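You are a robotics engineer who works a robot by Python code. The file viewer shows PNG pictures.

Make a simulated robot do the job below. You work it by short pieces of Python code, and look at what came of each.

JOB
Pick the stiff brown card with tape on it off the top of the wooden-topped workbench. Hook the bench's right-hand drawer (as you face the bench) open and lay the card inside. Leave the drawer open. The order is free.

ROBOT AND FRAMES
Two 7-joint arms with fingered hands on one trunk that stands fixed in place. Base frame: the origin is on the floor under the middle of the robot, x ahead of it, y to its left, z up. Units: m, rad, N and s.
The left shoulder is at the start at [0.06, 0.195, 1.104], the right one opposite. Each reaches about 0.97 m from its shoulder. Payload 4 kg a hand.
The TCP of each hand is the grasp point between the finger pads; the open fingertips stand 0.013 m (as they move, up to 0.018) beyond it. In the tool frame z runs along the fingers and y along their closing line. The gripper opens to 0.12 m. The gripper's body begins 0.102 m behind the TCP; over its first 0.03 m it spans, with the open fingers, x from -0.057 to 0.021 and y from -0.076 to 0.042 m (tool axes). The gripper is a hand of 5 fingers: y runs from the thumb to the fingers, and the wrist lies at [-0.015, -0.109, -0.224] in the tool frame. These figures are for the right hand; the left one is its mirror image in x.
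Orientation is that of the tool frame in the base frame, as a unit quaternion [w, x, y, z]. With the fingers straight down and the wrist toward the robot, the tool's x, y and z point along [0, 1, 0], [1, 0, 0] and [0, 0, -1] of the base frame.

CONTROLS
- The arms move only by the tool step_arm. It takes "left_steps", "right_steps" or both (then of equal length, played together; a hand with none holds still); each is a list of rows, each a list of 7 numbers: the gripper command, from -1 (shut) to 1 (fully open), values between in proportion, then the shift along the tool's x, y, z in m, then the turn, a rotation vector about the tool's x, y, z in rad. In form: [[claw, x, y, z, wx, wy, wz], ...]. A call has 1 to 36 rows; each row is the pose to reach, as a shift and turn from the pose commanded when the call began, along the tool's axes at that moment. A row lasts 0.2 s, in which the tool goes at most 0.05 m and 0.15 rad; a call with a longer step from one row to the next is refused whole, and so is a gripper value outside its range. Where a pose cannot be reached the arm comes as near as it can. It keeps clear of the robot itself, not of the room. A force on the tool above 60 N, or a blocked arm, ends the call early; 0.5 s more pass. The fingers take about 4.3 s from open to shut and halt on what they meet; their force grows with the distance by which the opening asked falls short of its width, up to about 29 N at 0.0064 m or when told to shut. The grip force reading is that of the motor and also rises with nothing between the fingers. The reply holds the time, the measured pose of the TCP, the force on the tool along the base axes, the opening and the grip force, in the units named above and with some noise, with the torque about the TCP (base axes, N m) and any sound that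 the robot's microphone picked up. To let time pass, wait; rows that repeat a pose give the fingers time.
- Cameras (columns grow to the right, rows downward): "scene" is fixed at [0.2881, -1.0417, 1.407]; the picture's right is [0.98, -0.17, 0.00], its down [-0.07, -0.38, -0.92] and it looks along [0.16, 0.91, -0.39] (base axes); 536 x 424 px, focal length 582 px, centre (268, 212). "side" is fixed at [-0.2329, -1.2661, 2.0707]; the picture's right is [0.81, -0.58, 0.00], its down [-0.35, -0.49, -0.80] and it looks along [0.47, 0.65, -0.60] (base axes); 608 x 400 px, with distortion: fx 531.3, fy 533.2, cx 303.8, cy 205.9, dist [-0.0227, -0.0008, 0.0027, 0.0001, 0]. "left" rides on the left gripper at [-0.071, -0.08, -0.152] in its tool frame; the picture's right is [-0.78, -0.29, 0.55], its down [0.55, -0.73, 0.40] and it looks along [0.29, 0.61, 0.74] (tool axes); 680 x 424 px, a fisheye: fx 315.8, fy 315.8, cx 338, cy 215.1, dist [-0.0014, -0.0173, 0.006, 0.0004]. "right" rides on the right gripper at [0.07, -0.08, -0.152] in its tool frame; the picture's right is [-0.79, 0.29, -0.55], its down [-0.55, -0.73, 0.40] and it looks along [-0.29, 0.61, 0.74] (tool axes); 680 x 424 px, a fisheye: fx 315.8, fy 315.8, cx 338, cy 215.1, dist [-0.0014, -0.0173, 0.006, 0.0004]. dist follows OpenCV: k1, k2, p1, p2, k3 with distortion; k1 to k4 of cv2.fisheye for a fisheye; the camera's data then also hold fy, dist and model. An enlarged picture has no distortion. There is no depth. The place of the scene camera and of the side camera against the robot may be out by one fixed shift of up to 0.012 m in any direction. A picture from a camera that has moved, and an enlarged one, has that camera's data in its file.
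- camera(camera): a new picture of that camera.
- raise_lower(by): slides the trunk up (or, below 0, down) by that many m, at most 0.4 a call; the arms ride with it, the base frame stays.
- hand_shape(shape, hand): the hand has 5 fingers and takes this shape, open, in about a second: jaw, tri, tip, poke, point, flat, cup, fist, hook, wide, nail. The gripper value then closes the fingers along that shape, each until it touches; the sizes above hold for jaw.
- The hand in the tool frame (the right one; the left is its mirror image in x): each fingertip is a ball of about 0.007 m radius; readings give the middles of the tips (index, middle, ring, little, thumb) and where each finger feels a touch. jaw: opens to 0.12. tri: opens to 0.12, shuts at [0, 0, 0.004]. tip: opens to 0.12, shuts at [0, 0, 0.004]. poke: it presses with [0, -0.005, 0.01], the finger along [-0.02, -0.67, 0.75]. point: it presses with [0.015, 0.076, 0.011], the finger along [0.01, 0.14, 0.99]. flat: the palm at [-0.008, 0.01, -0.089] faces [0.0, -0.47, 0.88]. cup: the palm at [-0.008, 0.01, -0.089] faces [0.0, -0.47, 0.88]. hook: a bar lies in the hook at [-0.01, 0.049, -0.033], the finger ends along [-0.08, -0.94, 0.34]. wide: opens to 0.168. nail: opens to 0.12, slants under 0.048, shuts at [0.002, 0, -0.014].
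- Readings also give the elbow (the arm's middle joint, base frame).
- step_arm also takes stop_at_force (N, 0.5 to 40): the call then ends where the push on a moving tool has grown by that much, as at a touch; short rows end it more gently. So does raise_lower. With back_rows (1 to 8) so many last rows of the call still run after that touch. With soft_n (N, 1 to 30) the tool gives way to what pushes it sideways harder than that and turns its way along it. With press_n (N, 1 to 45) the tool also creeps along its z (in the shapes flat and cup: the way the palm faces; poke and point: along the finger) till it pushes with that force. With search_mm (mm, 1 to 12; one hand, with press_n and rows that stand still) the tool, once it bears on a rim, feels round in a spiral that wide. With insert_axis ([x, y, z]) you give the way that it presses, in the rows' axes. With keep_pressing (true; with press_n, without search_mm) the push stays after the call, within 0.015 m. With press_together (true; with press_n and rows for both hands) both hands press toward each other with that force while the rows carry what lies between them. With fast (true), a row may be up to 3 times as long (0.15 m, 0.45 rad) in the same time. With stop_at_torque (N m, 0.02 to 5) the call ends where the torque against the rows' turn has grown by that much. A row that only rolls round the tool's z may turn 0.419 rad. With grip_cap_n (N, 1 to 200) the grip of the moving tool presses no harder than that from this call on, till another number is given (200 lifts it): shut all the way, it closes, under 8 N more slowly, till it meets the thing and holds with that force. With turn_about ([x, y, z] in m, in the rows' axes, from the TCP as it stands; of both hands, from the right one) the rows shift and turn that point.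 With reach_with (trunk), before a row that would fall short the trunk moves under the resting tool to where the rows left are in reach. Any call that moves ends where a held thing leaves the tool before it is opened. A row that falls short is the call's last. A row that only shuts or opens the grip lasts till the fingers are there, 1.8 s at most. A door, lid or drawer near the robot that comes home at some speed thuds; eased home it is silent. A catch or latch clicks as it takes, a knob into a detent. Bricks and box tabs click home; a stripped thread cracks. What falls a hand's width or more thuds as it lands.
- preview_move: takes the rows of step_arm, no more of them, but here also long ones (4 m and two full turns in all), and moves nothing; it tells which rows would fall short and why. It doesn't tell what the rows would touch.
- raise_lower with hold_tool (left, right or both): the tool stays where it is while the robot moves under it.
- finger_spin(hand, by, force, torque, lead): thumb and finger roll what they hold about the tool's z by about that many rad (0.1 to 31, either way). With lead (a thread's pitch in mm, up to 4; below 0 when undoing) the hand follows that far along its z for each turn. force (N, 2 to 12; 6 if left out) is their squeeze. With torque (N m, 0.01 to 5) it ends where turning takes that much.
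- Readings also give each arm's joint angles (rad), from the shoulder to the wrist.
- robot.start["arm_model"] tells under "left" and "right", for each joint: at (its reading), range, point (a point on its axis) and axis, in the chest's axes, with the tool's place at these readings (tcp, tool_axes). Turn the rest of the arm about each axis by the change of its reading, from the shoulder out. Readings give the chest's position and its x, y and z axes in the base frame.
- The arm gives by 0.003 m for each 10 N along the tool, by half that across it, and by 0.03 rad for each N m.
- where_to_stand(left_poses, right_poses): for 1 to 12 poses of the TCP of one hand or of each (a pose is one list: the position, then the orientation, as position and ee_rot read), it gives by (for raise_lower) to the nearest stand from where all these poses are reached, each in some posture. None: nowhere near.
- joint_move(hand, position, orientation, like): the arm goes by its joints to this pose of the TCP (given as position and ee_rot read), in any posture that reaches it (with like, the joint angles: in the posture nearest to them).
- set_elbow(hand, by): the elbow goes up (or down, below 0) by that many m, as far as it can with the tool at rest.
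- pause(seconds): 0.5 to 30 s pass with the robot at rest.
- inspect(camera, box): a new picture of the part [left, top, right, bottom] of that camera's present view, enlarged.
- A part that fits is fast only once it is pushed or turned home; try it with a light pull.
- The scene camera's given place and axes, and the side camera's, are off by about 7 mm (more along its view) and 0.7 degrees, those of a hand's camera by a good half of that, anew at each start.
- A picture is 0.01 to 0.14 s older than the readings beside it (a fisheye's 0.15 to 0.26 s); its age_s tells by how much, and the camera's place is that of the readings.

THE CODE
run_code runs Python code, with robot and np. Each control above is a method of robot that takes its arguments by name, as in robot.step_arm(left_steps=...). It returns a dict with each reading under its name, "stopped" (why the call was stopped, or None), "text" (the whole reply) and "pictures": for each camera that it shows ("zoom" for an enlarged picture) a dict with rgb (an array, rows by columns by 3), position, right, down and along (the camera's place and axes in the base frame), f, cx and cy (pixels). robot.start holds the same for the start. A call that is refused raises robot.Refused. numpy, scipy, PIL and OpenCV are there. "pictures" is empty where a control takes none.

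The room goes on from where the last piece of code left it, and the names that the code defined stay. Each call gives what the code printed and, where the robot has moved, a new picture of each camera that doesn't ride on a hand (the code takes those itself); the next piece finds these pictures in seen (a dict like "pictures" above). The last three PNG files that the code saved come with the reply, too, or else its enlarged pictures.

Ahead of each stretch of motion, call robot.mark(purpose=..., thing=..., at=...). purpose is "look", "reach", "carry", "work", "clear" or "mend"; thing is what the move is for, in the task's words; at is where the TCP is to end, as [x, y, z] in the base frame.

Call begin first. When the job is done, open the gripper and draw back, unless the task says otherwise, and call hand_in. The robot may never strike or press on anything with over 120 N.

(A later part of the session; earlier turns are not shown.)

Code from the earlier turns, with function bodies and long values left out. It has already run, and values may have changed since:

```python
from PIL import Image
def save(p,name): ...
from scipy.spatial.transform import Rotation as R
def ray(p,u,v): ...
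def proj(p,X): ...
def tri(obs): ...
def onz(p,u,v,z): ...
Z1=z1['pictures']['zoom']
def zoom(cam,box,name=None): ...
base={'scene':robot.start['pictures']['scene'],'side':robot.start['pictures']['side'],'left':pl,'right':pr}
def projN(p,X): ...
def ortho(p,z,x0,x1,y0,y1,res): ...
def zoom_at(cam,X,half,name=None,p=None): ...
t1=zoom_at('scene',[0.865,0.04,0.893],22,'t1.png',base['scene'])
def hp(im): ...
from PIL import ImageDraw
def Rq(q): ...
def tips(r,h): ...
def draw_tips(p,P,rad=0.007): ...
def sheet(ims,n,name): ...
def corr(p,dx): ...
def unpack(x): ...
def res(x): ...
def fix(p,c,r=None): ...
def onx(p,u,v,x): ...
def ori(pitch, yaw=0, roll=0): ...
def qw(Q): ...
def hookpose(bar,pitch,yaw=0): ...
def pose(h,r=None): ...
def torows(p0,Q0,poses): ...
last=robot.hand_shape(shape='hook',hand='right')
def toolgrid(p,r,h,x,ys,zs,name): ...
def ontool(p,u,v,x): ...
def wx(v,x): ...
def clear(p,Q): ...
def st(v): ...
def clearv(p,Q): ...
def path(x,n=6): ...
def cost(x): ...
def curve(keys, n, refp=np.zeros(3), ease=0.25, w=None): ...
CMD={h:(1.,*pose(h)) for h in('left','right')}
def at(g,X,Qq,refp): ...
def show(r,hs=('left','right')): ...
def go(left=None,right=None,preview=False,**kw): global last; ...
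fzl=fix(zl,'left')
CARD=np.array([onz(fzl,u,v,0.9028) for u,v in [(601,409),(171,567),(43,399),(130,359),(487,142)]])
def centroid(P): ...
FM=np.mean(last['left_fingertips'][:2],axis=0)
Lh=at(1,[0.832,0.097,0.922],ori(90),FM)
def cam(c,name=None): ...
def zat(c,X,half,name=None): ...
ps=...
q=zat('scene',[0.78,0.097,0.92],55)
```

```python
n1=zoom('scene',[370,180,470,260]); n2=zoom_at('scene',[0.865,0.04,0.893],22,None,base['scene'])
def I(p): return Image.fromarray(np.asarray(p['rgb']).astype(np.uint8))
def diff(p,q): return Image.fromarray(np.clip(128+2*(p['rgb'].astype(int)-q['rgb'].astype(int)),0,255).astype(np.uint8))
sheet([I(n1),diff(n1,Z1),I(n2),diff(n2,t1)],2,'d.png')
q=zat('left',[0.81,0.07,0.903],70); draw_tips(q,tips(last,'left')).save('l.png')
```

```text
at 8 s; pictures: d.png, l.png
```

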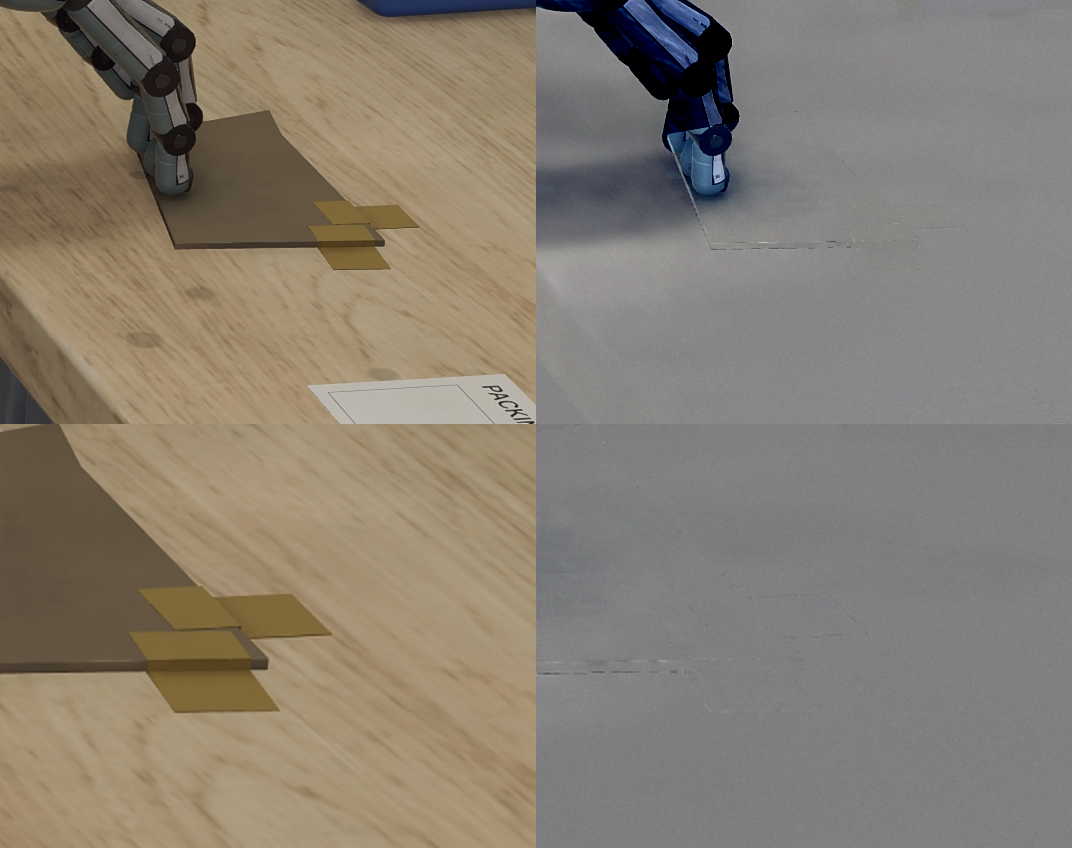

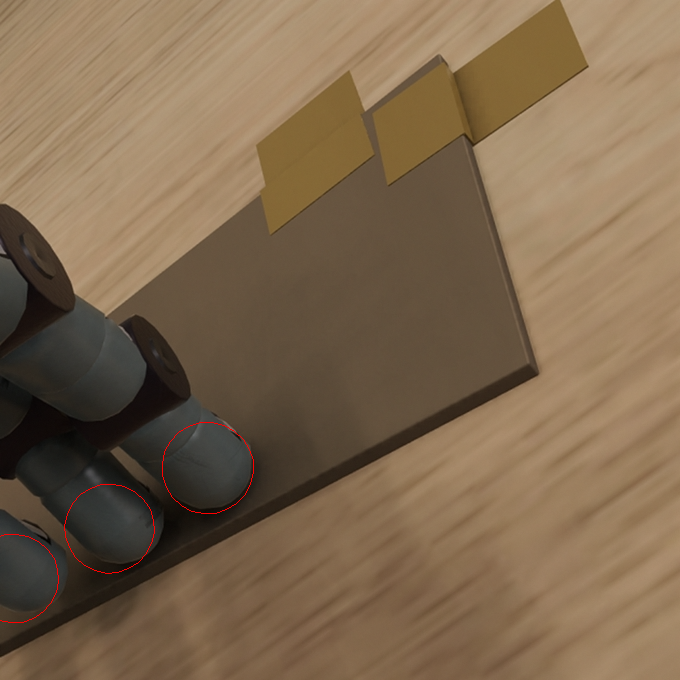

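```python
tgt=at(1,[0.877,0.099,0.912],ori(90,0,2),FM)
robot.mark(purpose='mend',thing='the stiff brown card with tape on it',at=list(map(float,tgt[1]-[0,0,0.005])))
ps=curve([CMD['left'],at(1,[0.796,0.097,0.92],ori(82,0,1.5),FM),at(1,[0.82,0.098,0.93],ori(88,0,2),FM),at(1,[0.868,0.099,0.925],ori(90,0,2),FM),tgt],9,FM)
for g,p,Qq in ps: print(p+Qq.apply(FM),p+Qq.apply([0,-0.0673,0.002]))
go(left=ps)
ps=[at(1,[0.877,0.099,z],ori(90,0,2),FM) for z in (0.909,0.907,0.9055,0.9045)]
go(left=ps,stop_at_force=4)
print(tips(last,'left'))
q=zat('left',[0.86,0.09,0.903],60); draw_tips(q,tips(last,'left')).save('l.png')
q=zat('scene',[0.87,0.097,0.915],22); draw_tips(q,tips(last,'left')).save('s.png')
```

```text
[0.7925 0.097  0.9097] [0.6597 0.0952 0.8888]
[0.7953 0.097  0.9189] [0.662  0.0951 0.9026]
[0.8041 0.0973 0.9261] [0.67   0.0952 0.9175]
[0.8177 0.0979 0.9299] [0.6834 0.0957 0.9279]
[0.8339 0.0984 0.9296] [0.6995 0.0961 0.9302]
[0.8529 0.0988 0.9279] [0.7185 0.0964 0.9304]
[0.8684 0.099  0.9249] [0.7341 0.0966 0.9281]
[0.8751 0.099  0.916 ] [0.7408 0.0966 0.9192]
[0.877 0.099 0.912] [0.7427 0.0966 0.9152]
t 10.6 stopped None
  left_position: [0.8088, 0.0976, 0.9184]
  left_ee_rot: [-0.012, 0.707, 0.707, 0.009]
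  left_wrist_force: [0.6, -0.4, 0.2]
  left_ft_torque: [0.04, 0.01, -0.03]
  left_finger_gap: 0.1196
  left_finger_force: 0.0
  left_shape: jaw
  left_fingertips: [[-0.0069, 0.0672, 0.005], [0.0112, 0.0671, 0.0043], [0.0287, 0.0679, -0.0002], [0.0428, 0.0688, -0.0178], [0.0007, -0.0676, 0.0011]]
  left_joint angles: [-0.188, 0.983, 0.016, 1.29, -1.086, 0.492, 0.955]
  left_elbow: [0.3672, 0.1967, 1.2795]
  left joints allow a turn about the tool's z of: [1.047, -1.047]
t 11.9 stopped None
  left_position: [0.809, 0.098, 0.9116]
  left_ee_rot: [-0.009, 0.706, 0.708, 0.014]
  left_wrist_force: [-0.7, 0.1, 2.7]
  left_ft_torque: [0.0, -0.21, 0.01]
  left_finger_gap: 0.1201
  left_finger_force: 0.0
  left_shape: jaw
  left_fingertips: [[-0.0069, 0.0672, 0.005], [0.0111, 0.0672, 0.0051], [0.0287, 0.0679, -0.0002], [0.0428, 0.0688, -0.0178], [0.0007, -0.0676, 0.0011]]
  left_touch: [-, [0.0068, 0.0682, 0.0125], -, -, -]
  left_joint angles: [-0.199, 0.991, -0.01, 1.299, -1.101, 0.466, 0.984]
  left_elbow: [0.3674, 0.1917, 1.2745]
  left joints allow a turn about the tool's z of: [1.047, -1.047]
[[0.8763 0.0914 0.9069]
 [0.8762 0.1094 0.9073]
 [0.8768 0.1269 0.9132]
 [0.8775 0.1404 0.9313]
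 [0.7414 0.0986 0.91  ]]
at 12 s; pictures: scene, side, l.png, s.png
```

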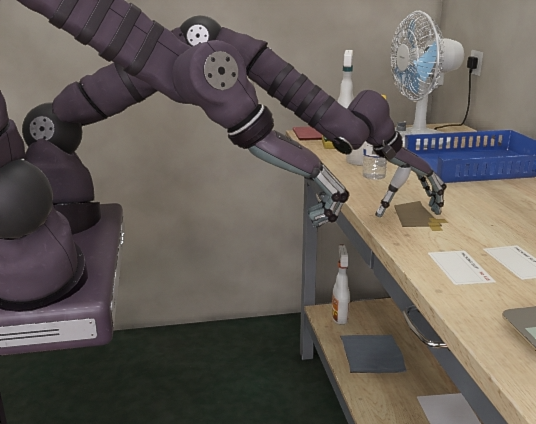

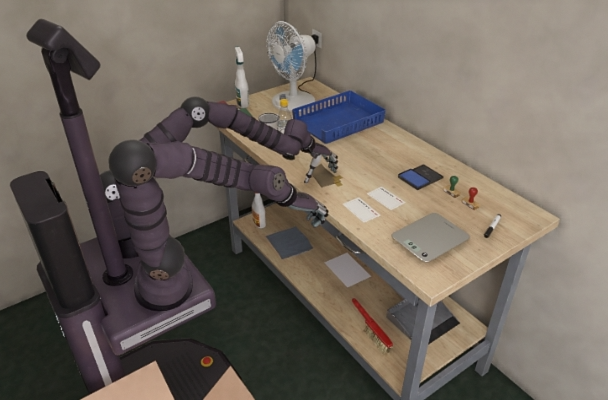

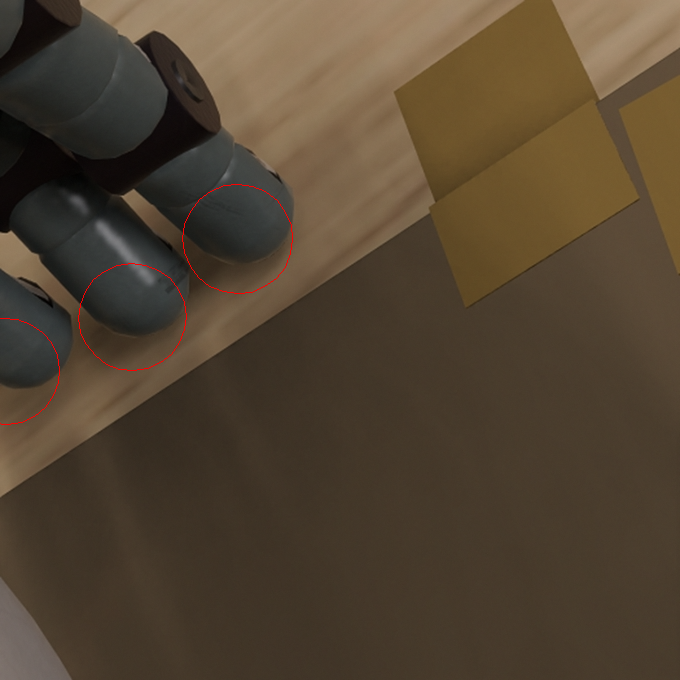

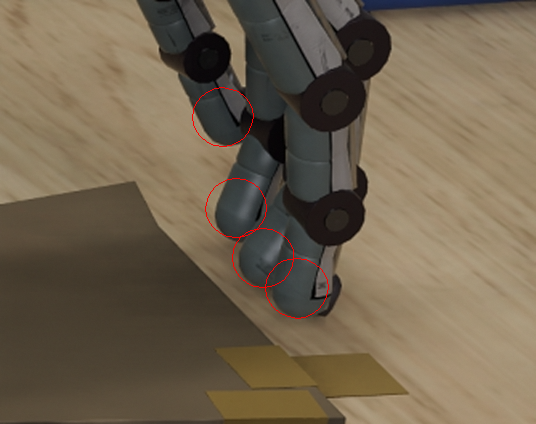

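```python
robot.mark(purpose='work',thing='the stiff brown card with tape on it',at=list(map(float,at(1,[0.756,0.099,0.907],ori(45),FM)[1])))
ps=[at(1,[x,0.099,0.9045],ori(90,0,2),FM) for x in np.linspace(0.872,0.842,7)]
go(left=ps,stop_at_force=10)
print(tips(last,'left'))
cam('left','l.png')
n1=zoom('scene',[370,180,470,260]); sheet([I(n1),diff(n1,Z1)],2,'d.png')
```

```text
t 13.8 stopped stopped in row 7 (left hand): the force on the tool changed by as much as was asked; the commanded pose now lies on the row's line, as far along as the tool got
  left_position: [0.7889, 0.0978, 0.9122]
  left_ee_rot: [-0.007, 0.709, 0.705, 0.015]
  left_wrist_force: [-0.9, 0.4, 3.0]
  left_ft_torque: [0.03, -0.16, -0.06]
  left_finger_gap: 0.1142
  left_finger_force: 0.0
  left_shape: jaw
  left_fingertips: [[-0.0059, 0.062, 0.0053], [0.0108, 0.0577, 0.0045], [0.0287, 0.0679, -0.0002], [0.0428, 0.0688, -0.0178], [0.0007, -0.0676, 0.0011]]
  left_touch: [[-0.0061, 0.0614, 0.0111], [0.0109, 0.057, 0.0113], -, -, -]
  left_joint angles: [-0.257, 0.929, -0.103, 1.431, -1.147, 0.384, 1.089]
  left_elbow: [0.3561, 0.1853, 1.2974]
  left joints allow a turn about the tool's z of: [1.222, -1.222]
  stopped in row 7 (left hand): the force on the tool changed by as much as was asked; the commanded pose now lies on the row's line, as far along as the tool got
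[[0.8509 0.0917 0.9074]
 [0.8467 0.1084 0.9087]
 [0.8569 0.1261 0.9141]
 [0.8577 0.1396 0.9321]
 [0.7213 0.0989 0.9104]]
at 14 s; pictures: scene, side, l.png, d.png
```

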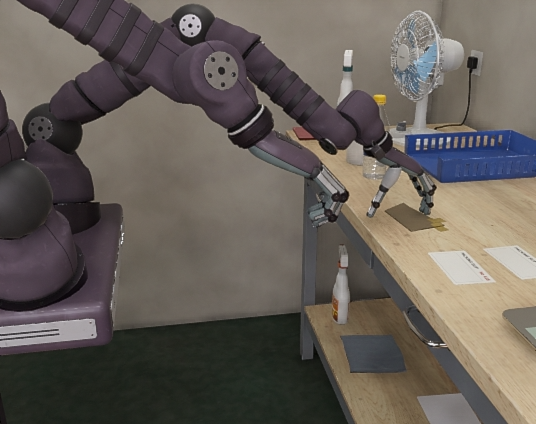

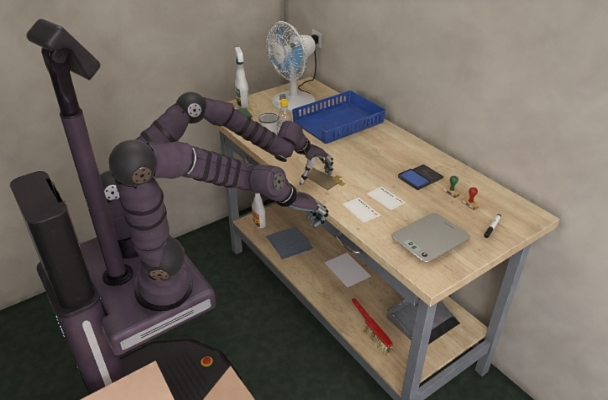

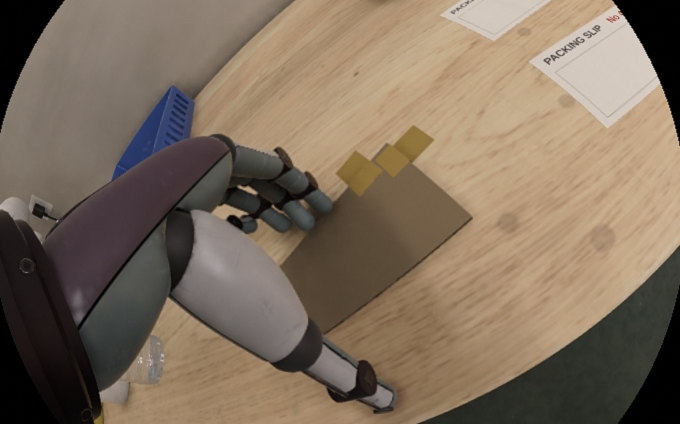

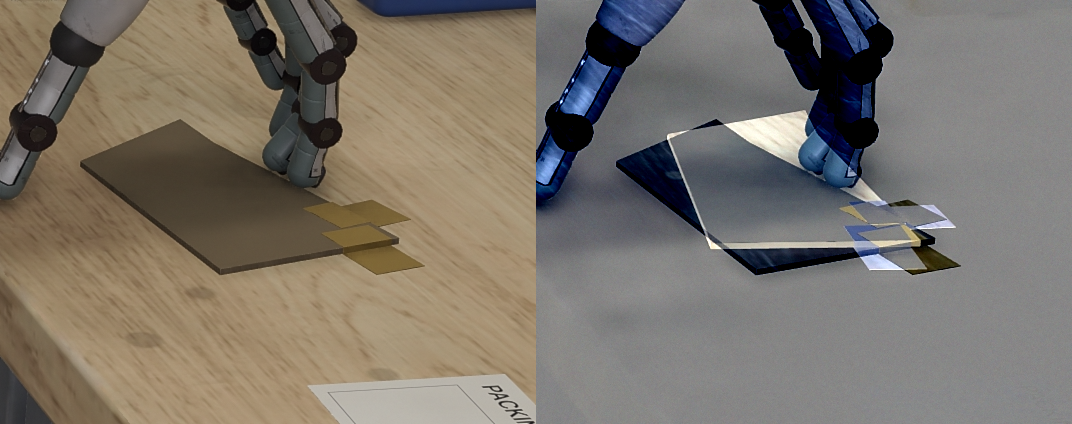

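```python
ql=zat('left',[0.82,0.07,0.903],120,'l.png')
qr=zat('right',[0.82,0.09,0.903],45,'r.png')
qd=zat('side',[0.82,0.09,0.903],35)
def gridimg(p,z,x0=0.64,x1=0.92,y0=-0.04,y1=0.24,res=0.0005,polys=()):
    im=Image.fromarray(ortho(p,z,x0,x1,y0,y1,res)); d=ImageDraw.Draw(im)
    f=lambda x,y:((y1-y)/res,(x1-x)/res)
    for x in np.arange(x0,x1,0.02): d.line([f(x,y1),f(x,y1-0.004)],fill=(0,0,255)); d.text(f(x,y1-0.005),f'{x:.2f}',fill=(0,0,255))
    for y in np.arange(y0,y1,0.02): d.line([f(x1,y),f(x1-0.004,y)],fill=(0,0,255)); d.text(f(x1-0.005,y),f'{y:.2f}',fill=(0,0,255))
    for P_,col in polys: d.line([f(*v[:2]) for v in list(P_)+[P_[0]]],fill=col)
    return im
sheet([gridimg(p,0.903,polys=[(CARD,(255,0,0))]) for p in (ql,qr,fix(n1,'scene'),qd)],2,'o.png')
```

```text
at 14 s; pictures: l.png, r.png, o.png
```

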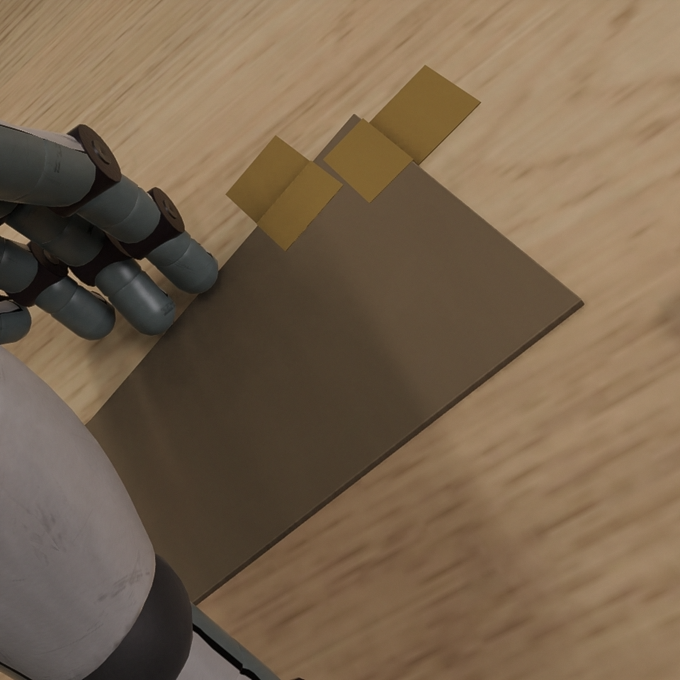

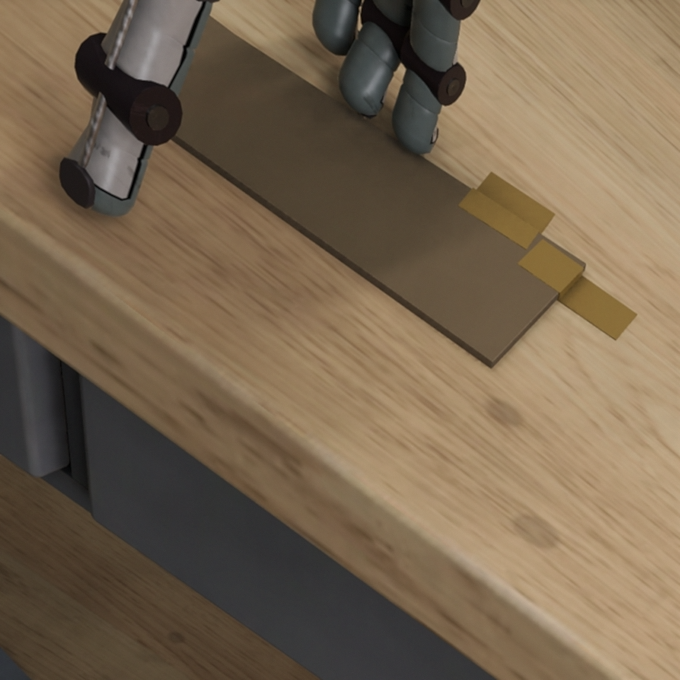

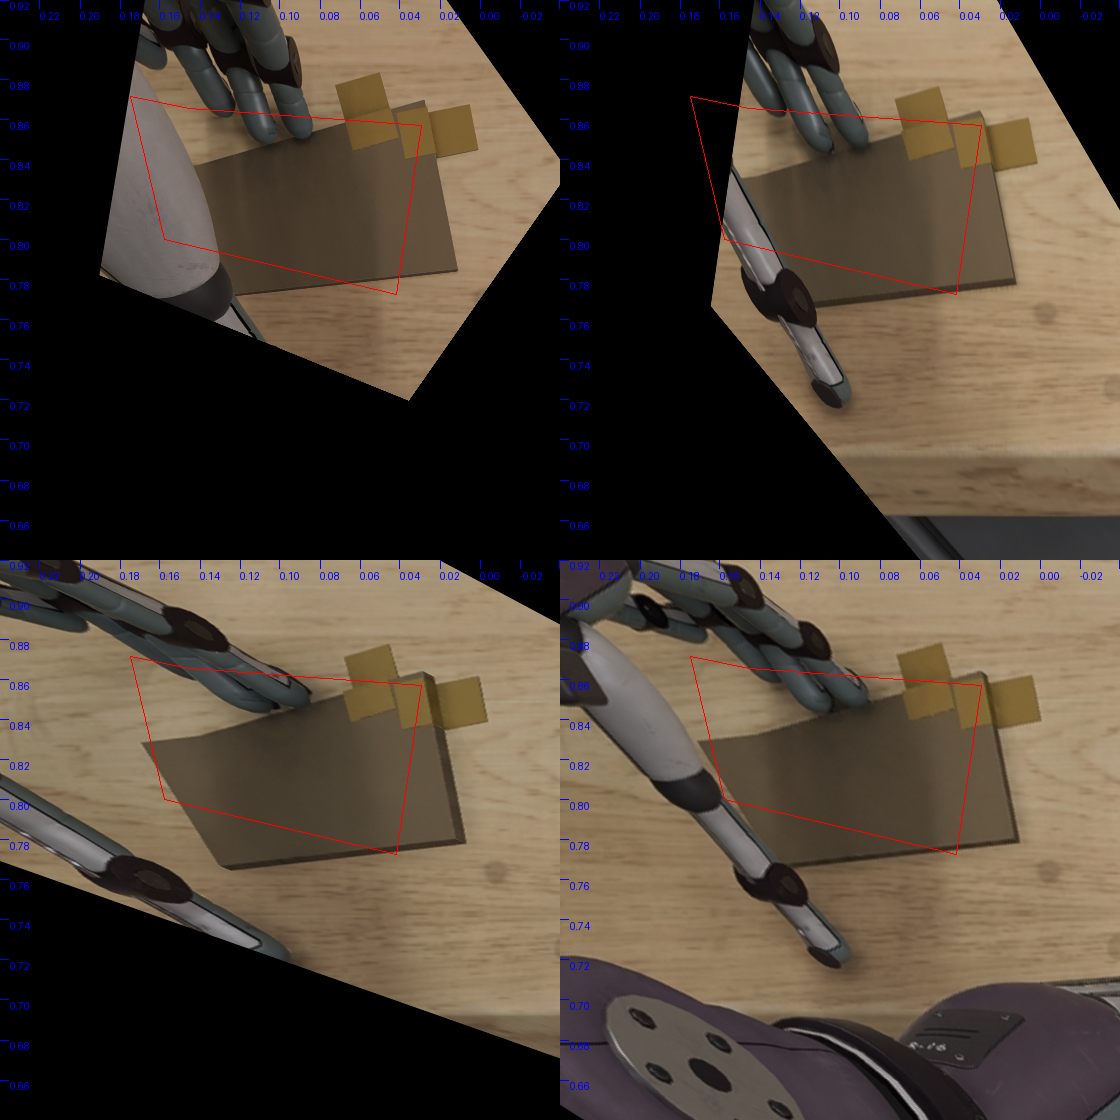

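```python
import re,ast
def ptips(h,row):
    t=robot.preview_move(**{h+'_steps':[row]})['text']
    return np.array(ast.literal_eval(re.search(h+r' fingertips at the last pose.*?: (\[\[.*\]\])',t).group(1)))
def sync(h):
    g=CMD[h][0]; S=np.array([[0,0,0],[.2,0,0],[-.2,0,0],[0,.2,0],[0,-.2,0],[0,0,.2],[0,0,-.2],[.0503,.0303,.0203],[-.0503,-.0303,-.0203]])
    M=np.array([ptips(h,[g,*map(float,s_),0,0,0]).mean(0) for s_ in S])
    Qc=R.align_vectors(M-M.mean(0),S)[0]; p=M.mean(0)-Qc.apply(np.mean(last[h+'_fingertips'],axis=0))
    CMD[h]=(g,p,Qc); print('cmd',p,'meas',pose(h)[0],'drot',(Qc*pose(h)[1].inv()).as_rotvec())
last=robot.pause(seconds=0.5); show(last,['left']); print(tips(last,'left'))
sync('left')
print(CMD['left'][1]+CMD['left'][2].apply(FM),(CMD['left'][2]*ori(90,0,2).inv()).as_rotvec())
q=zat('scene',[0.85,0.097,0.915],22); draw_tips(q,tips(last,'left')).save('s.png')
q=zat('left',[0.85,0.09,0.903],60); draw_tips(q,tips(last,'left')).save('l.png')
```

```text
t 14.3 stopped None
  left_position: [0.7889, 0.0985, 0.9109]
  left_ee_rot: [-0.01, 0.705, 0.709, 0.014]
  left_wrist_force: [-1.4, 0.9, 3.3]
  left_mean force: [-0.64, -0.15, 2.26]
  left_ft_torque: [-0.02, -0.19, 0.04]
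  left_finger_gap: 0.1181
  left_finger_force: 0.0
  left_shape: jaw
  left_fingertips: [[-0.0059, 0.0666, 0.0046], [0.0115, 0.0638, 0.0048], [0.0287, 0.0679, -0.0002], [0.0428, 0.0688, -0.0178], [0.0007, -0.0676, 0.0011]]
  left_touch: [-, [0.0079, 0.0647, 0.0118], -, -, -]
  left_joint angles: [-0.255, 0.934, -0.099, 1.424, -1.141, 0.394, 1.089]
  left_elbow: [0.3566, 0.1876, 1.2988]
[[0.8556 0.0931 0.9065]
 [0.8527 0.1105 0.9069]
 [0.8566 0.1276 0.9125]
 [0.8574 0.1411 0.9305]
 [0.7213 0.0989 0.9094]]
cmd [0.7893 0.0974 0.91  ] meas [0.7889 0.0985 0.9109] drot [ 0.0006  0.0053 -0.0049]
[0.8563 0.0999 0.9048] [-0.0004 -0.0005  0.0007]
at 14 s; pictures: scene, side, s.png, l.png
```

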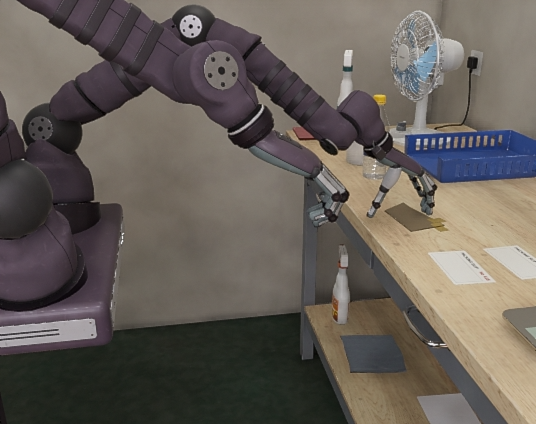

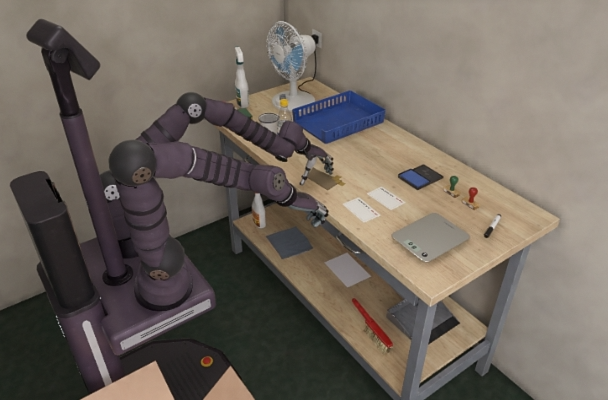

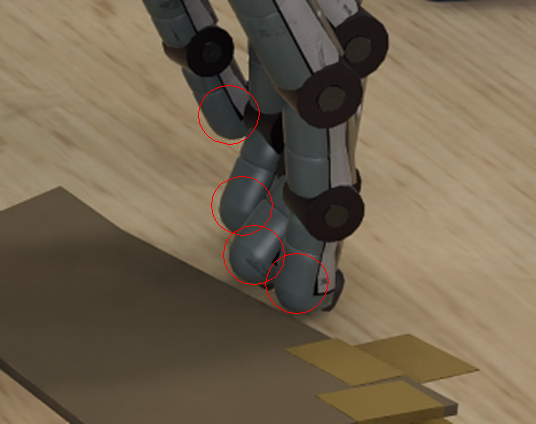

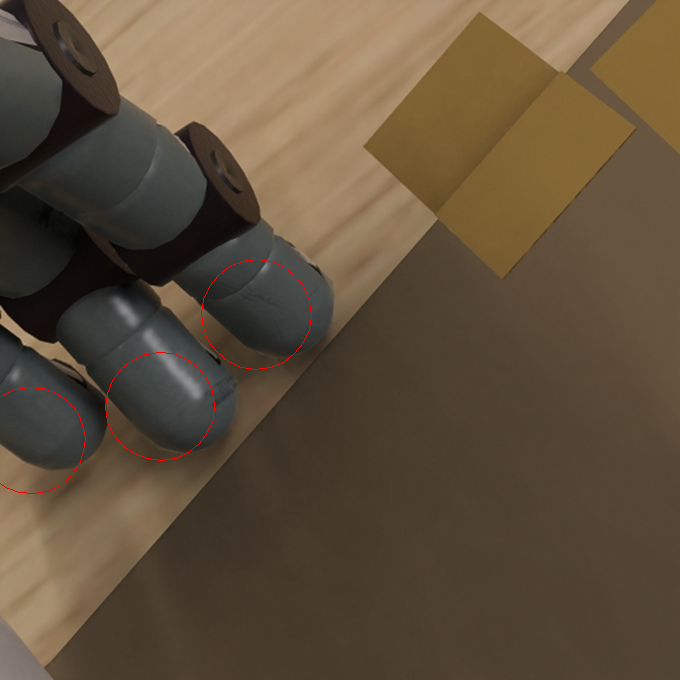

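```python
n1=zoom('scene',[370,180,470,260])
ps=[at(1,X,ori(90,0,2),FM) for X in [(0.860,0.097,0.9085),(0.863,0.088,0.9085),(0.862,0.082,0.9075),(0.857,0.081,0.907),(0.852,0.081,0.907),(0.847,0.081,0.907),(0.843,0.081,0.907)]]
go(left=ps,stop_at_force=15)
print(tips(last,'left'))
cam('left','l.png')
n2=zoom('scene',[370,180,470,260]); sheet([I(n2),diff(n2,n1)],2,'d.png')
```

```text
t 16.6 stopped None
  left_position: [0.7777, 0.0791, 0.913]
  left_ee_rot: [-0.009, 0.705, 0.709, 0.015]
  left_wrist_force: [5.3, 1.3, 1.5]
  left_ft_torque: [-0.03, -0.15, 0.04]
  left_finger_gap: 0.1193
  left_finger_force: 0.1
  left_shape: jaw
  left_fingertips: [[-0.0054, 0.0681, 0.0042], [0.0111, 0.0719, 0.0042], [0.0287, 0.0679, -0.0002], [0.0428, 0.0688, -0.0178], [0.0, -0.0675, 0.002]]
  left_touch: [[-0.0103, 0.0717, 0.0111], [0.0066, 0.0742, 0.0117], -, -, -]
  left_joint angles: [-0.319, 0.92, -0.148, 1.477, -1.162, 0.379, 1.164]
  left_elbow: [0.3481, 0.1729, 1.3063]
  left joints allow a turn about the tool's z of: [1.396, -1.396]
[[0.8459 0.0742 0.9092]
 [0.8496 0.0907 0.9098]
 [0.8454 0.1082 0.9148]
 [0.8461 0.1216 0.9328]
 [0.7102 0.0788 0.9104]]
at 17 s; pictures: scene, side, l.png, d.png
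```

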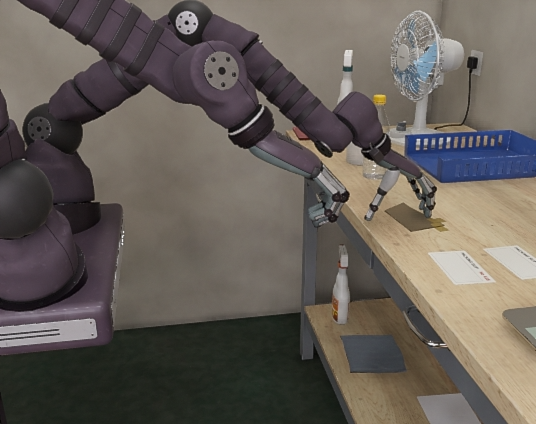

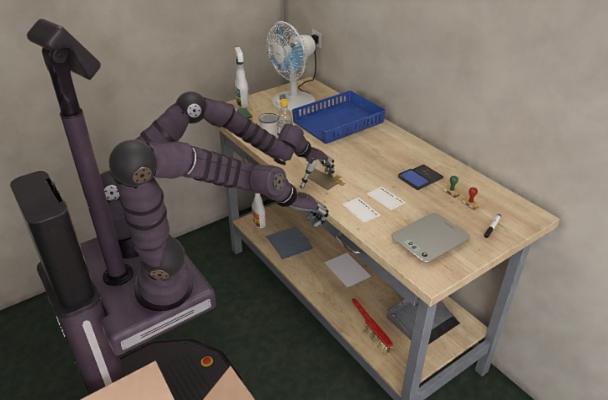

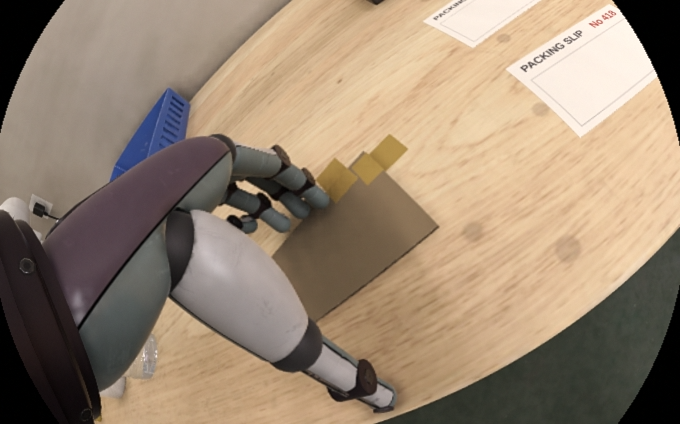

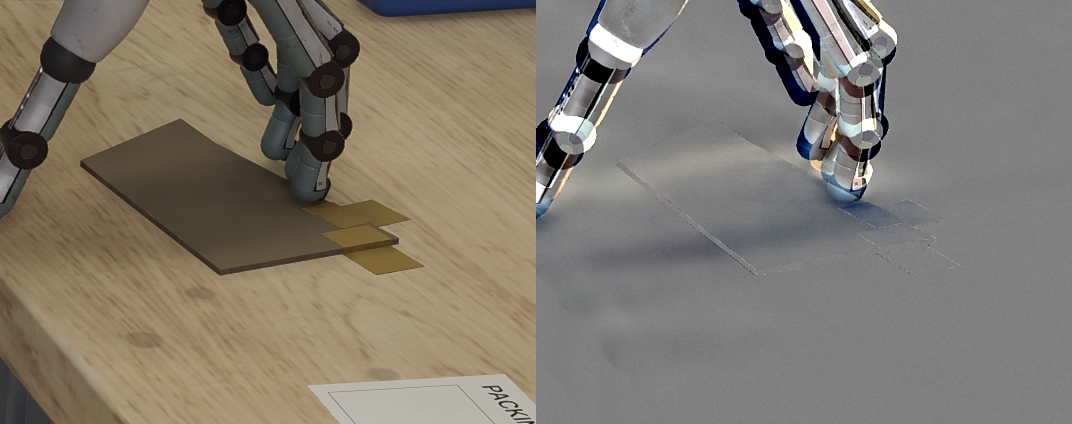

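```python
last=robot.pause(seconds=0.6); show(last,['left']); print(tips(last,'left'))
n3=zoom('scene',[370,180,470,260]); f3=fix(n3,'scene')
def fitcard(P,idx):
    A_=CARD0[idx,:2];B_=np.array(P)[:,:2];a0=A_-A_.mean(0);b0=B_-B_.mean(0)
    th=np.arctan2((a0[:,0]*b0[:,1]-a0[:,1]*b0[:,0]).sum(),(a0*b0).sum()); M=np.array([[np.cos(th),-np.sin(th)],[np.sin(th),np.cos(th)]]); t=B_.mean(0)-M@A_.mean(0)
    return th,M,t,np.linalg.norm(A_@M.T+t-B_,axis=1)
f1=fix(Z1,'scene')
CARD0=np.array([onz(f1,u,v,0.9028) for u,v in [(175,243),(132,135),(269,111),(282,137),(384,240)]]); print(CARD0)
NOW=np.array([onz(f3,u,v,0.9028) for u,v in [(221,268),(80,160),(180,120),(216,143),(398,238)]]); print(NOW)
th,M,t,e=fitcard(NOW,[0,1,2,3,4]); print(np.degrees(th),e,'pivot',np.linalg.solve(np.eye(2)-M,t))
print('tape',[onz(fzl,u,v,z).round(4) for u,v,z in [(332,170,.9),(404,124,.9),(448,216,.903),(373,262,.903),(572,117,.9),(604,184,.9),(467,246,.903),(441,178,.903)]])
q=zat('scene',[0.85,0.085,0.912],14); draw_tips(q,tips(last,'left')).save('s.png')
q=zat('right',[0.85,0.085,0.908],22,'r.png')
```

```text
t 17.2 stopped None
  left_position: [0.7766, 0.0786, 0.9137]
  left_ee_rot: [-0.007, 0.706, 0.708, 0.015]
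  left_wrist_force: [0.9, 0.9, 3.7]
  left_mean force: [2.83, 0.06, 2.41]
  left_ft_torque: [0.02, -0.23, 0.01]
  left_finger_gap: 0.1173
  left_finger_force: 0.0
  left_shape: jaw
  left_fingertips: [[-0.0061, 0.0653, 0.0059], [0.0112, 0.064, 0.0058], [0.0287, 0.0679, -0.0002], [0.0428, 0.0688, -0.0178], [0.0, -0.0675, 0.002]]
  left_touch: [[-0.0101, 0.0691, 0.0123], [0.0073, 0.0643, 0.0129], -, -, -]
  left_joint angles: [-0.323, 0.918, -0.152, 1.478, -1.164, 0.377, 1.168]
  left_elbow: [0.3511, 0.1745, 1.3066]
[[0.842  0.0729 0.9084]
 [0.8406 0.0901 0.909 ]
 [0.8444 0.1075 0.9156]
 [0.8451 0.121  0.9336]
 [0.7091 0.0785 0.9109]]
[[0.7734 0.0401 0.9028]
 [0.8007 0.1553 0.9028]
 [0.8721 0.172  0.9028]
 [0.8646 0.1414 0.9028]
 [0.8579 0.028  0.9028]]
[[0.7818 0.0135 0.9028]
 [0.7677 0.1316 0.9028]
 [0.8285 0.1687 0.9028]
 [0.8333 0.1398 0.9028]
 [0.8644 0.0288 0.9028]]
19.625821239515737 [0.0011 0.0011 0.0019 0.001  0.001 ] pivot [0.8559 0.0481]
tape [array([0.882 , 0.0686, 0.9   ]), array([0.8807, 0.0451, 0.9   ]), array([0.8442, 0.0479, 0.903 ]), array([0.8455, 0.071 , 0.903 ]), array([0.8503, 0.008 , 0.9   ]), array([0.8274, 0.0113, 0.9   ]), array([0.8329, 0.0479, 0.903 ]), array([0.8558, 0.0442, 0.903 ])]
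at 17 s; pictures: scene, side, s.png, r.png
```

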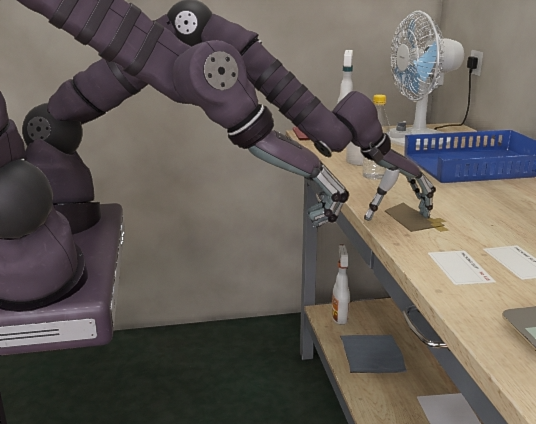

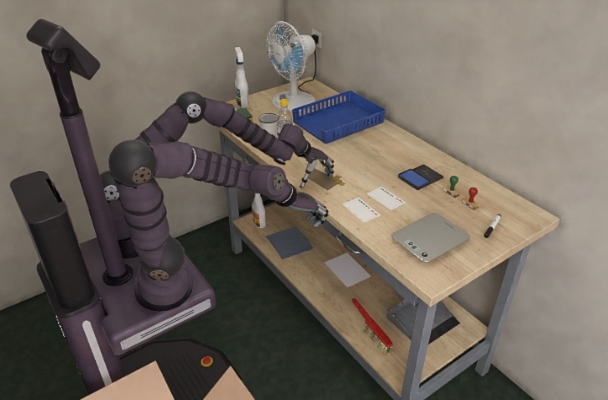

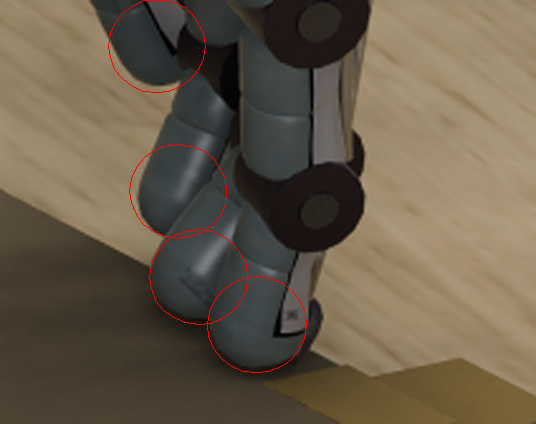

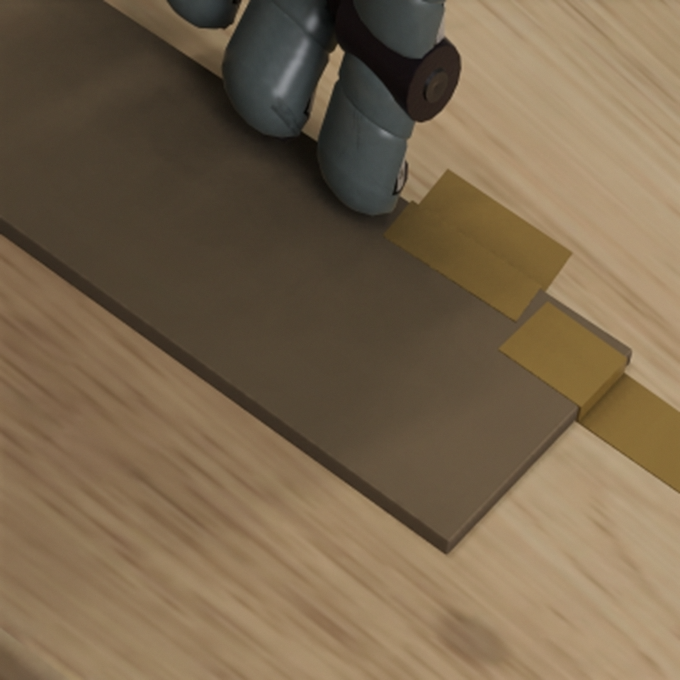

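```python
YAW=10.5; ey=np.array([np.cos(np.radians(YAW)),np.sin(np.radians(YAW)),0])
near=NOW[1]+(NOW[0]-NOW[1])/np.linalg.norm(NOW[0]-NOW[1])*0.014
PM=near+ey*0.035; print(near,PM)
robot.mark(purpose='reach',thing='the stiff brown card with tape on it',at=[float(PM[0]),float(PM[1]),0.912])
g,p,Qq=CMD['left']
ps=curve([CMD['left'],(1,p+[0.002,0.004,0.015],ori(90,1,1.5)),(1,np.array([PM[0],PM[1],0.94]),ori(90,YAW))],5)
go(left=ps)
last=robot.hand_shape(shape='nail',hand='left'); show(last,['left'])
ps=[(0.42,np.array([PM[0],PM[1],z]),ori(90,YAW)) for z in np.linspace(0.938,0.926,7)]
go(left=ps)
print(tips(last,'left'))
q=zat('scene',[PM[0],PM[1],0.93],32); draw_tips(q,tips(last,'left')).save('s.png')
cam('left','l.png');
```

```text
[0.7694 0.1177 0.9028] [0.8038 0.1241 0.9028]
t 18.9 stopped None
  left_position: [0.8033, 0.1257, 0.9393]
  left_ee_rot: [0.0, 0.64, 0.768, 0.0]
  left_wrist_force: [-0.2, -1.2, 0.5]
  left_ft_torque: [0.02, -0.01, -0.04]
  left_finger_gap: 0.1196
  left_finger_force: 0.1
  left_shape: jaw
  left_fingertips: [[-0.0064, 0.0664, 0.0049], [0.0118, 0.067, 0.0051], [0.0287, 0.0679, -0.0002], [0.0428, 0.0688, -0.0178], [0.0005, -0.0665, 0.001]]
  left_joint angles: [-0.243, 0.929, -0.086, 1.328, -1.04, 0.524, 1.11]
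  left_elbow: [0.3553, 0.1913, 1.2964]
  left joints allow a turn about the tool's z of: [1.222, -1.047]
t 19.8 stopped None
  left_position: [0.803, 0.1252, 0.9393]
  left_ee_rot: [-0.001, 0.64, 0.768, 0.0]
  left_wrist_force: [1.1, 0.2, 0.1]
  left_ft_torque: [0.04, -0.01, 0.03]
  left_finger_gap: 0.1191
  left_finger_force: 0.0
  left_shape: nail
  left_fingertips: [[-0.0007, 0.0666, 0.0053], [0.0087, -0.0064, -0.0532], [0.0238, -0.0111, -0.0597], [0.0382, -0.0125, -0.0673], [0.0005, -0.0665, 0.001]]
  left_joint angles: [-0.244, 0.929, -0.087, 1.328, -1.04, 0.524, 1.112]
  left_elbow: [0.3553, 0.1913, 1.2964]
t 21.6 stopped None
  left_position: [0.8034, 0.1239, 0.9266]
  left_ee_rot: [-0.001, 0.64, 0.768, 0.0]
  left_wrist_force: [-0.6, -0.2, -0.1]
  left_ft_torque: [0.01, 0.02, 0.01]
  left_finger_gap: 0.0869
  left_finger_force: 0.1
  left_shape: nail
  left_fingertips: [[0.0, 0.0502, 0.0052], [0.0081, -0.0067, -0.0561], [0.0241, -0.0098, -0.0662], [0.0372, -0.011, -0.0725], [-0.0001, -0.0496, 0.0042]]
  left_joint angles: [-0.25, 0.946, -0.112, 1.339, -1.054, 0.494, 1.14]
  left_elbow: [0.361, 0.1888, 1.2926]
  left joints allow a turn about the tool's z of: [1.222, -1.047]
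[[0.8528 0.133  0.9213]
 [0.7954 0.1306 0.9827]
 [0.7895 0.1458 0.9928]
 [0.786  0.1584 0.9992]
 [0.7546 0.1149 0.9225]]
at 22 s; pictures: scene, side, s.png, l.png
```

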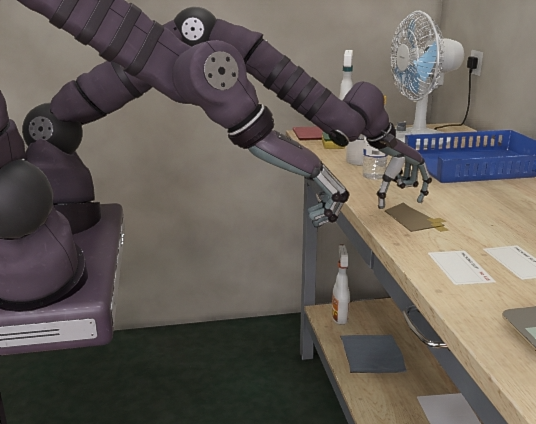

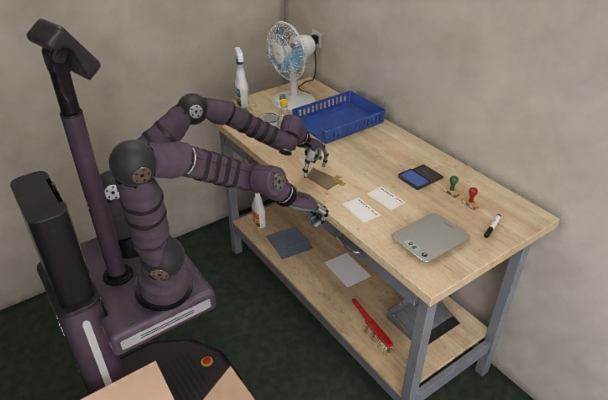

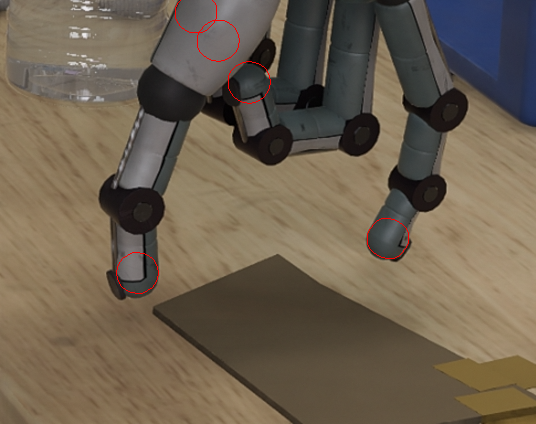

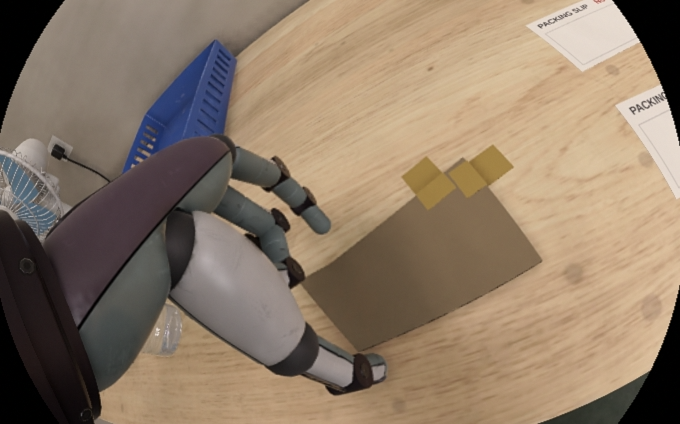

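```python
ps=[(0.34,np.array([PM[0],PM[1],z]),ori(90,YAW)) for z in (0.92,0.915,0.913)]
go(left=ps)
last=robot.step_arm(left_steps=[[0.34,0,0,0,0,0,0]]*3,press_n=5); show(last,['left']); print(tips(last,'left'))
last=robot.step_arm(left_steps=[[-1,0,0,0,0,0,0]]*2,press_n=5,grip_cap_n=8); show(last,['left']); print(tips(last,'left'))
CMD['left']=(-1.,*CMD['left'][1:]); sync('left')
q=zat('scene',[PM[0],PM[1],0.915],26); draw_tips(q,tips(last,'left')).save('s.png')
q=zat('left',[PM[0],PM[1],0.905],110,'l.png')
```

```text
t 22.5 stopped None
  left_position: [0.8029, 0.1248, 0.9138]
  left_ee_rot: [0.0, 0.64, 0.768, 0.0]
  left_wrist_force: [0.1, 0.1, 0.4]
  left_ft_torque: [0.01, 0.0, 0.0]
  left_finger_gap: 0.0804
  left_finger_force: 0.0
  left_shape: nail
  left_fingertips: [[0.0, 0.0467, 0.0051], [0.0081, -0.0067, -0.0561], [0.0234, -0.0103, -0.065], [0.0372, -0.011, -0.0725], [-0.0001, -0.0476, 0.0035]]
  left_joint angles: [-0.255, 0.967, -0.133, 1.344, -1.066, 0.466, 1.166]
  left_elbow: [0.3625, 0.1854, 1.2886]
  left joints allow a turn about the tool's z of: [1.222, -1.047]
t 23.2 stopped None
  left_position: [0.8039, 0.1244, 0.9126]
  left_ee_rot: [0.002, 0.641, 0.768, 0.002]
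  left_wrist_force: [-1.0, -0.3, 5.0]
  left_mean force: [-0.52, 0.37, 2.01]
  left_ft_torque: [-0.01, -0.21, 0.02]
  left_finger_gap: 0.0794
  left_finger_force: 0.1
  left_shape: nail
  left_fingertips: [[0.0, 0.0467, 0.0051], [0.0081, -0.0067, -0.0561], [0.0244, -0.0098, -0.0665], [0.0372, -0.011, -0.0725], [-0.0001, -0.0476, 0.0035]]
  left_touch: [[-0.0024, 0.0493, 0.0127], -, -, -, -]
  left_joint angles: [-0.26, 0.97, -0.147, 1.346, -1.073, 0.456, 1.18]
  left_elbow: [0.3619, 0.1814, 1.2888]
  left joints allow a turn about the tool's z of: [1.222, -1.047]
[[0.8499 0.1328 0.9078]
 [0.7955 0.1311 0.9687]
 [0.7895 0.1466 0.979 ]
 [0.786  0.159  0.985 ]
 [0.7571 0.1158 0.9088]]
t 29.1 stopped None
  left_position: [0.8048, 0.125, 0.9102]
  left_ee_rot: [-0.001, 0.64, 0.768, 0.0]
  left_wrist_force: [0.7, 0.0, -0.6]
  left_mean force: [-0.17, -0.2, 0.13]
  left_ft_torque: [-0.01, 0.01, -0.03]
  left_finger_gap: 0.0052
  left_finger_force: 0.0
  left_shape: nail
  left_fingertips: [[-0.0033, 0.0036, -0.0125], [0.0078, -0.0082, -0.056], [0.0227, -0.01, -0.0668], [0.0372, -0.011, -0.0725], [-0.0008, -0.0165, -0.0148]]
  left_joint angles: [-0.255, 0.972, -0.14, 1.342, -1.07, 0.459, 1.171]
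  left_elbow: [0.3626, 0.1834, 1.2857]
  left joints allow a turn about the tool's z of: [1.222, -1.047]
[[0.809  0.1224 0.9227]
 [0.7954 0.1311 0.9662]
 [0.791  0.1454 0.977 ]
 [0.7874 0.1595 0.9828]
 [0.7887 0.1212 0.925 ]]
cmd [0.8033 0.1245 0.9092] meas [0.8048 0.125  0.9102] drot [-0.0014 -0.0028  0.0026]
at 29 s; pictures: scene, side, s.png, l.png
```

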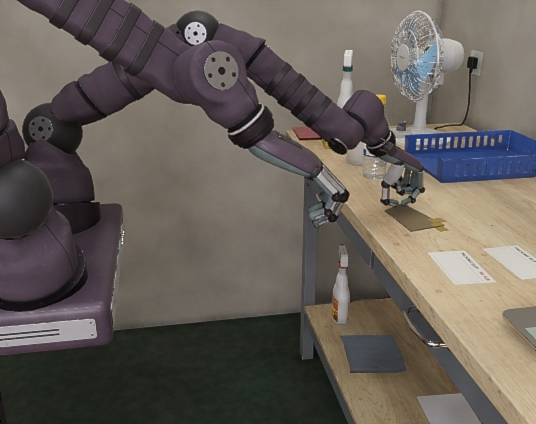

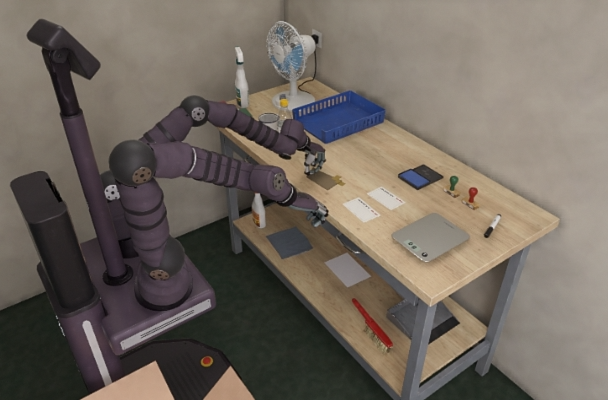

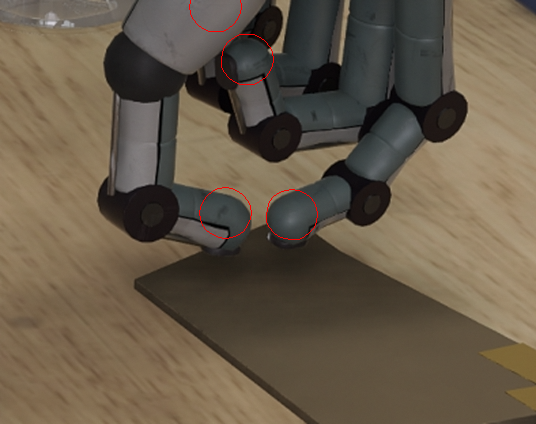

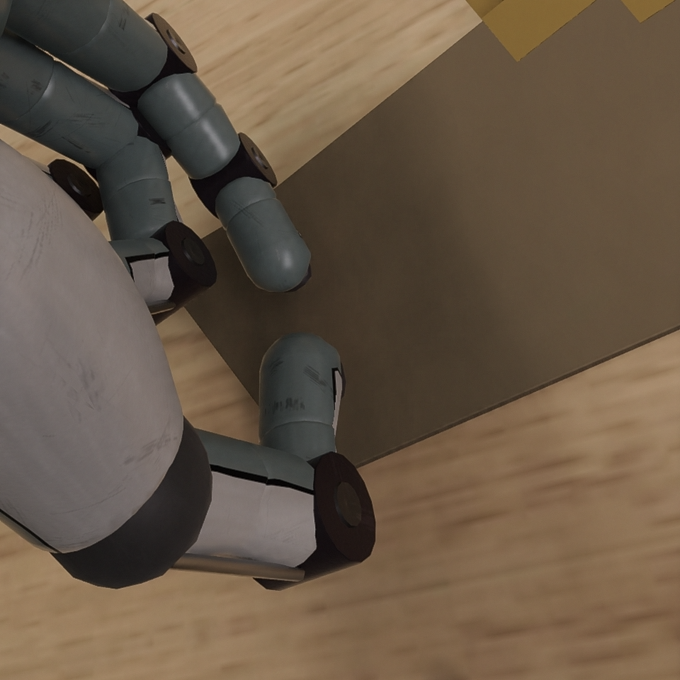

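```python
n4=zoom('scene',[370,180,470,260]); sheet([I(n4),diff(n4,n3)],2,'d.png')
Tm=tips(last,'left'); mid=(Tm[0]+Tm[4])/2
q1=zat('scene',mid,14); q2=zat('side',mid,10); q3=zat('right',mid,25)
sheet([I(q1),I(q2)],2,'s.png'); save(q3,'r.png')
```

```text
at 29 s; pictures: d.png, s.png, r.png
```

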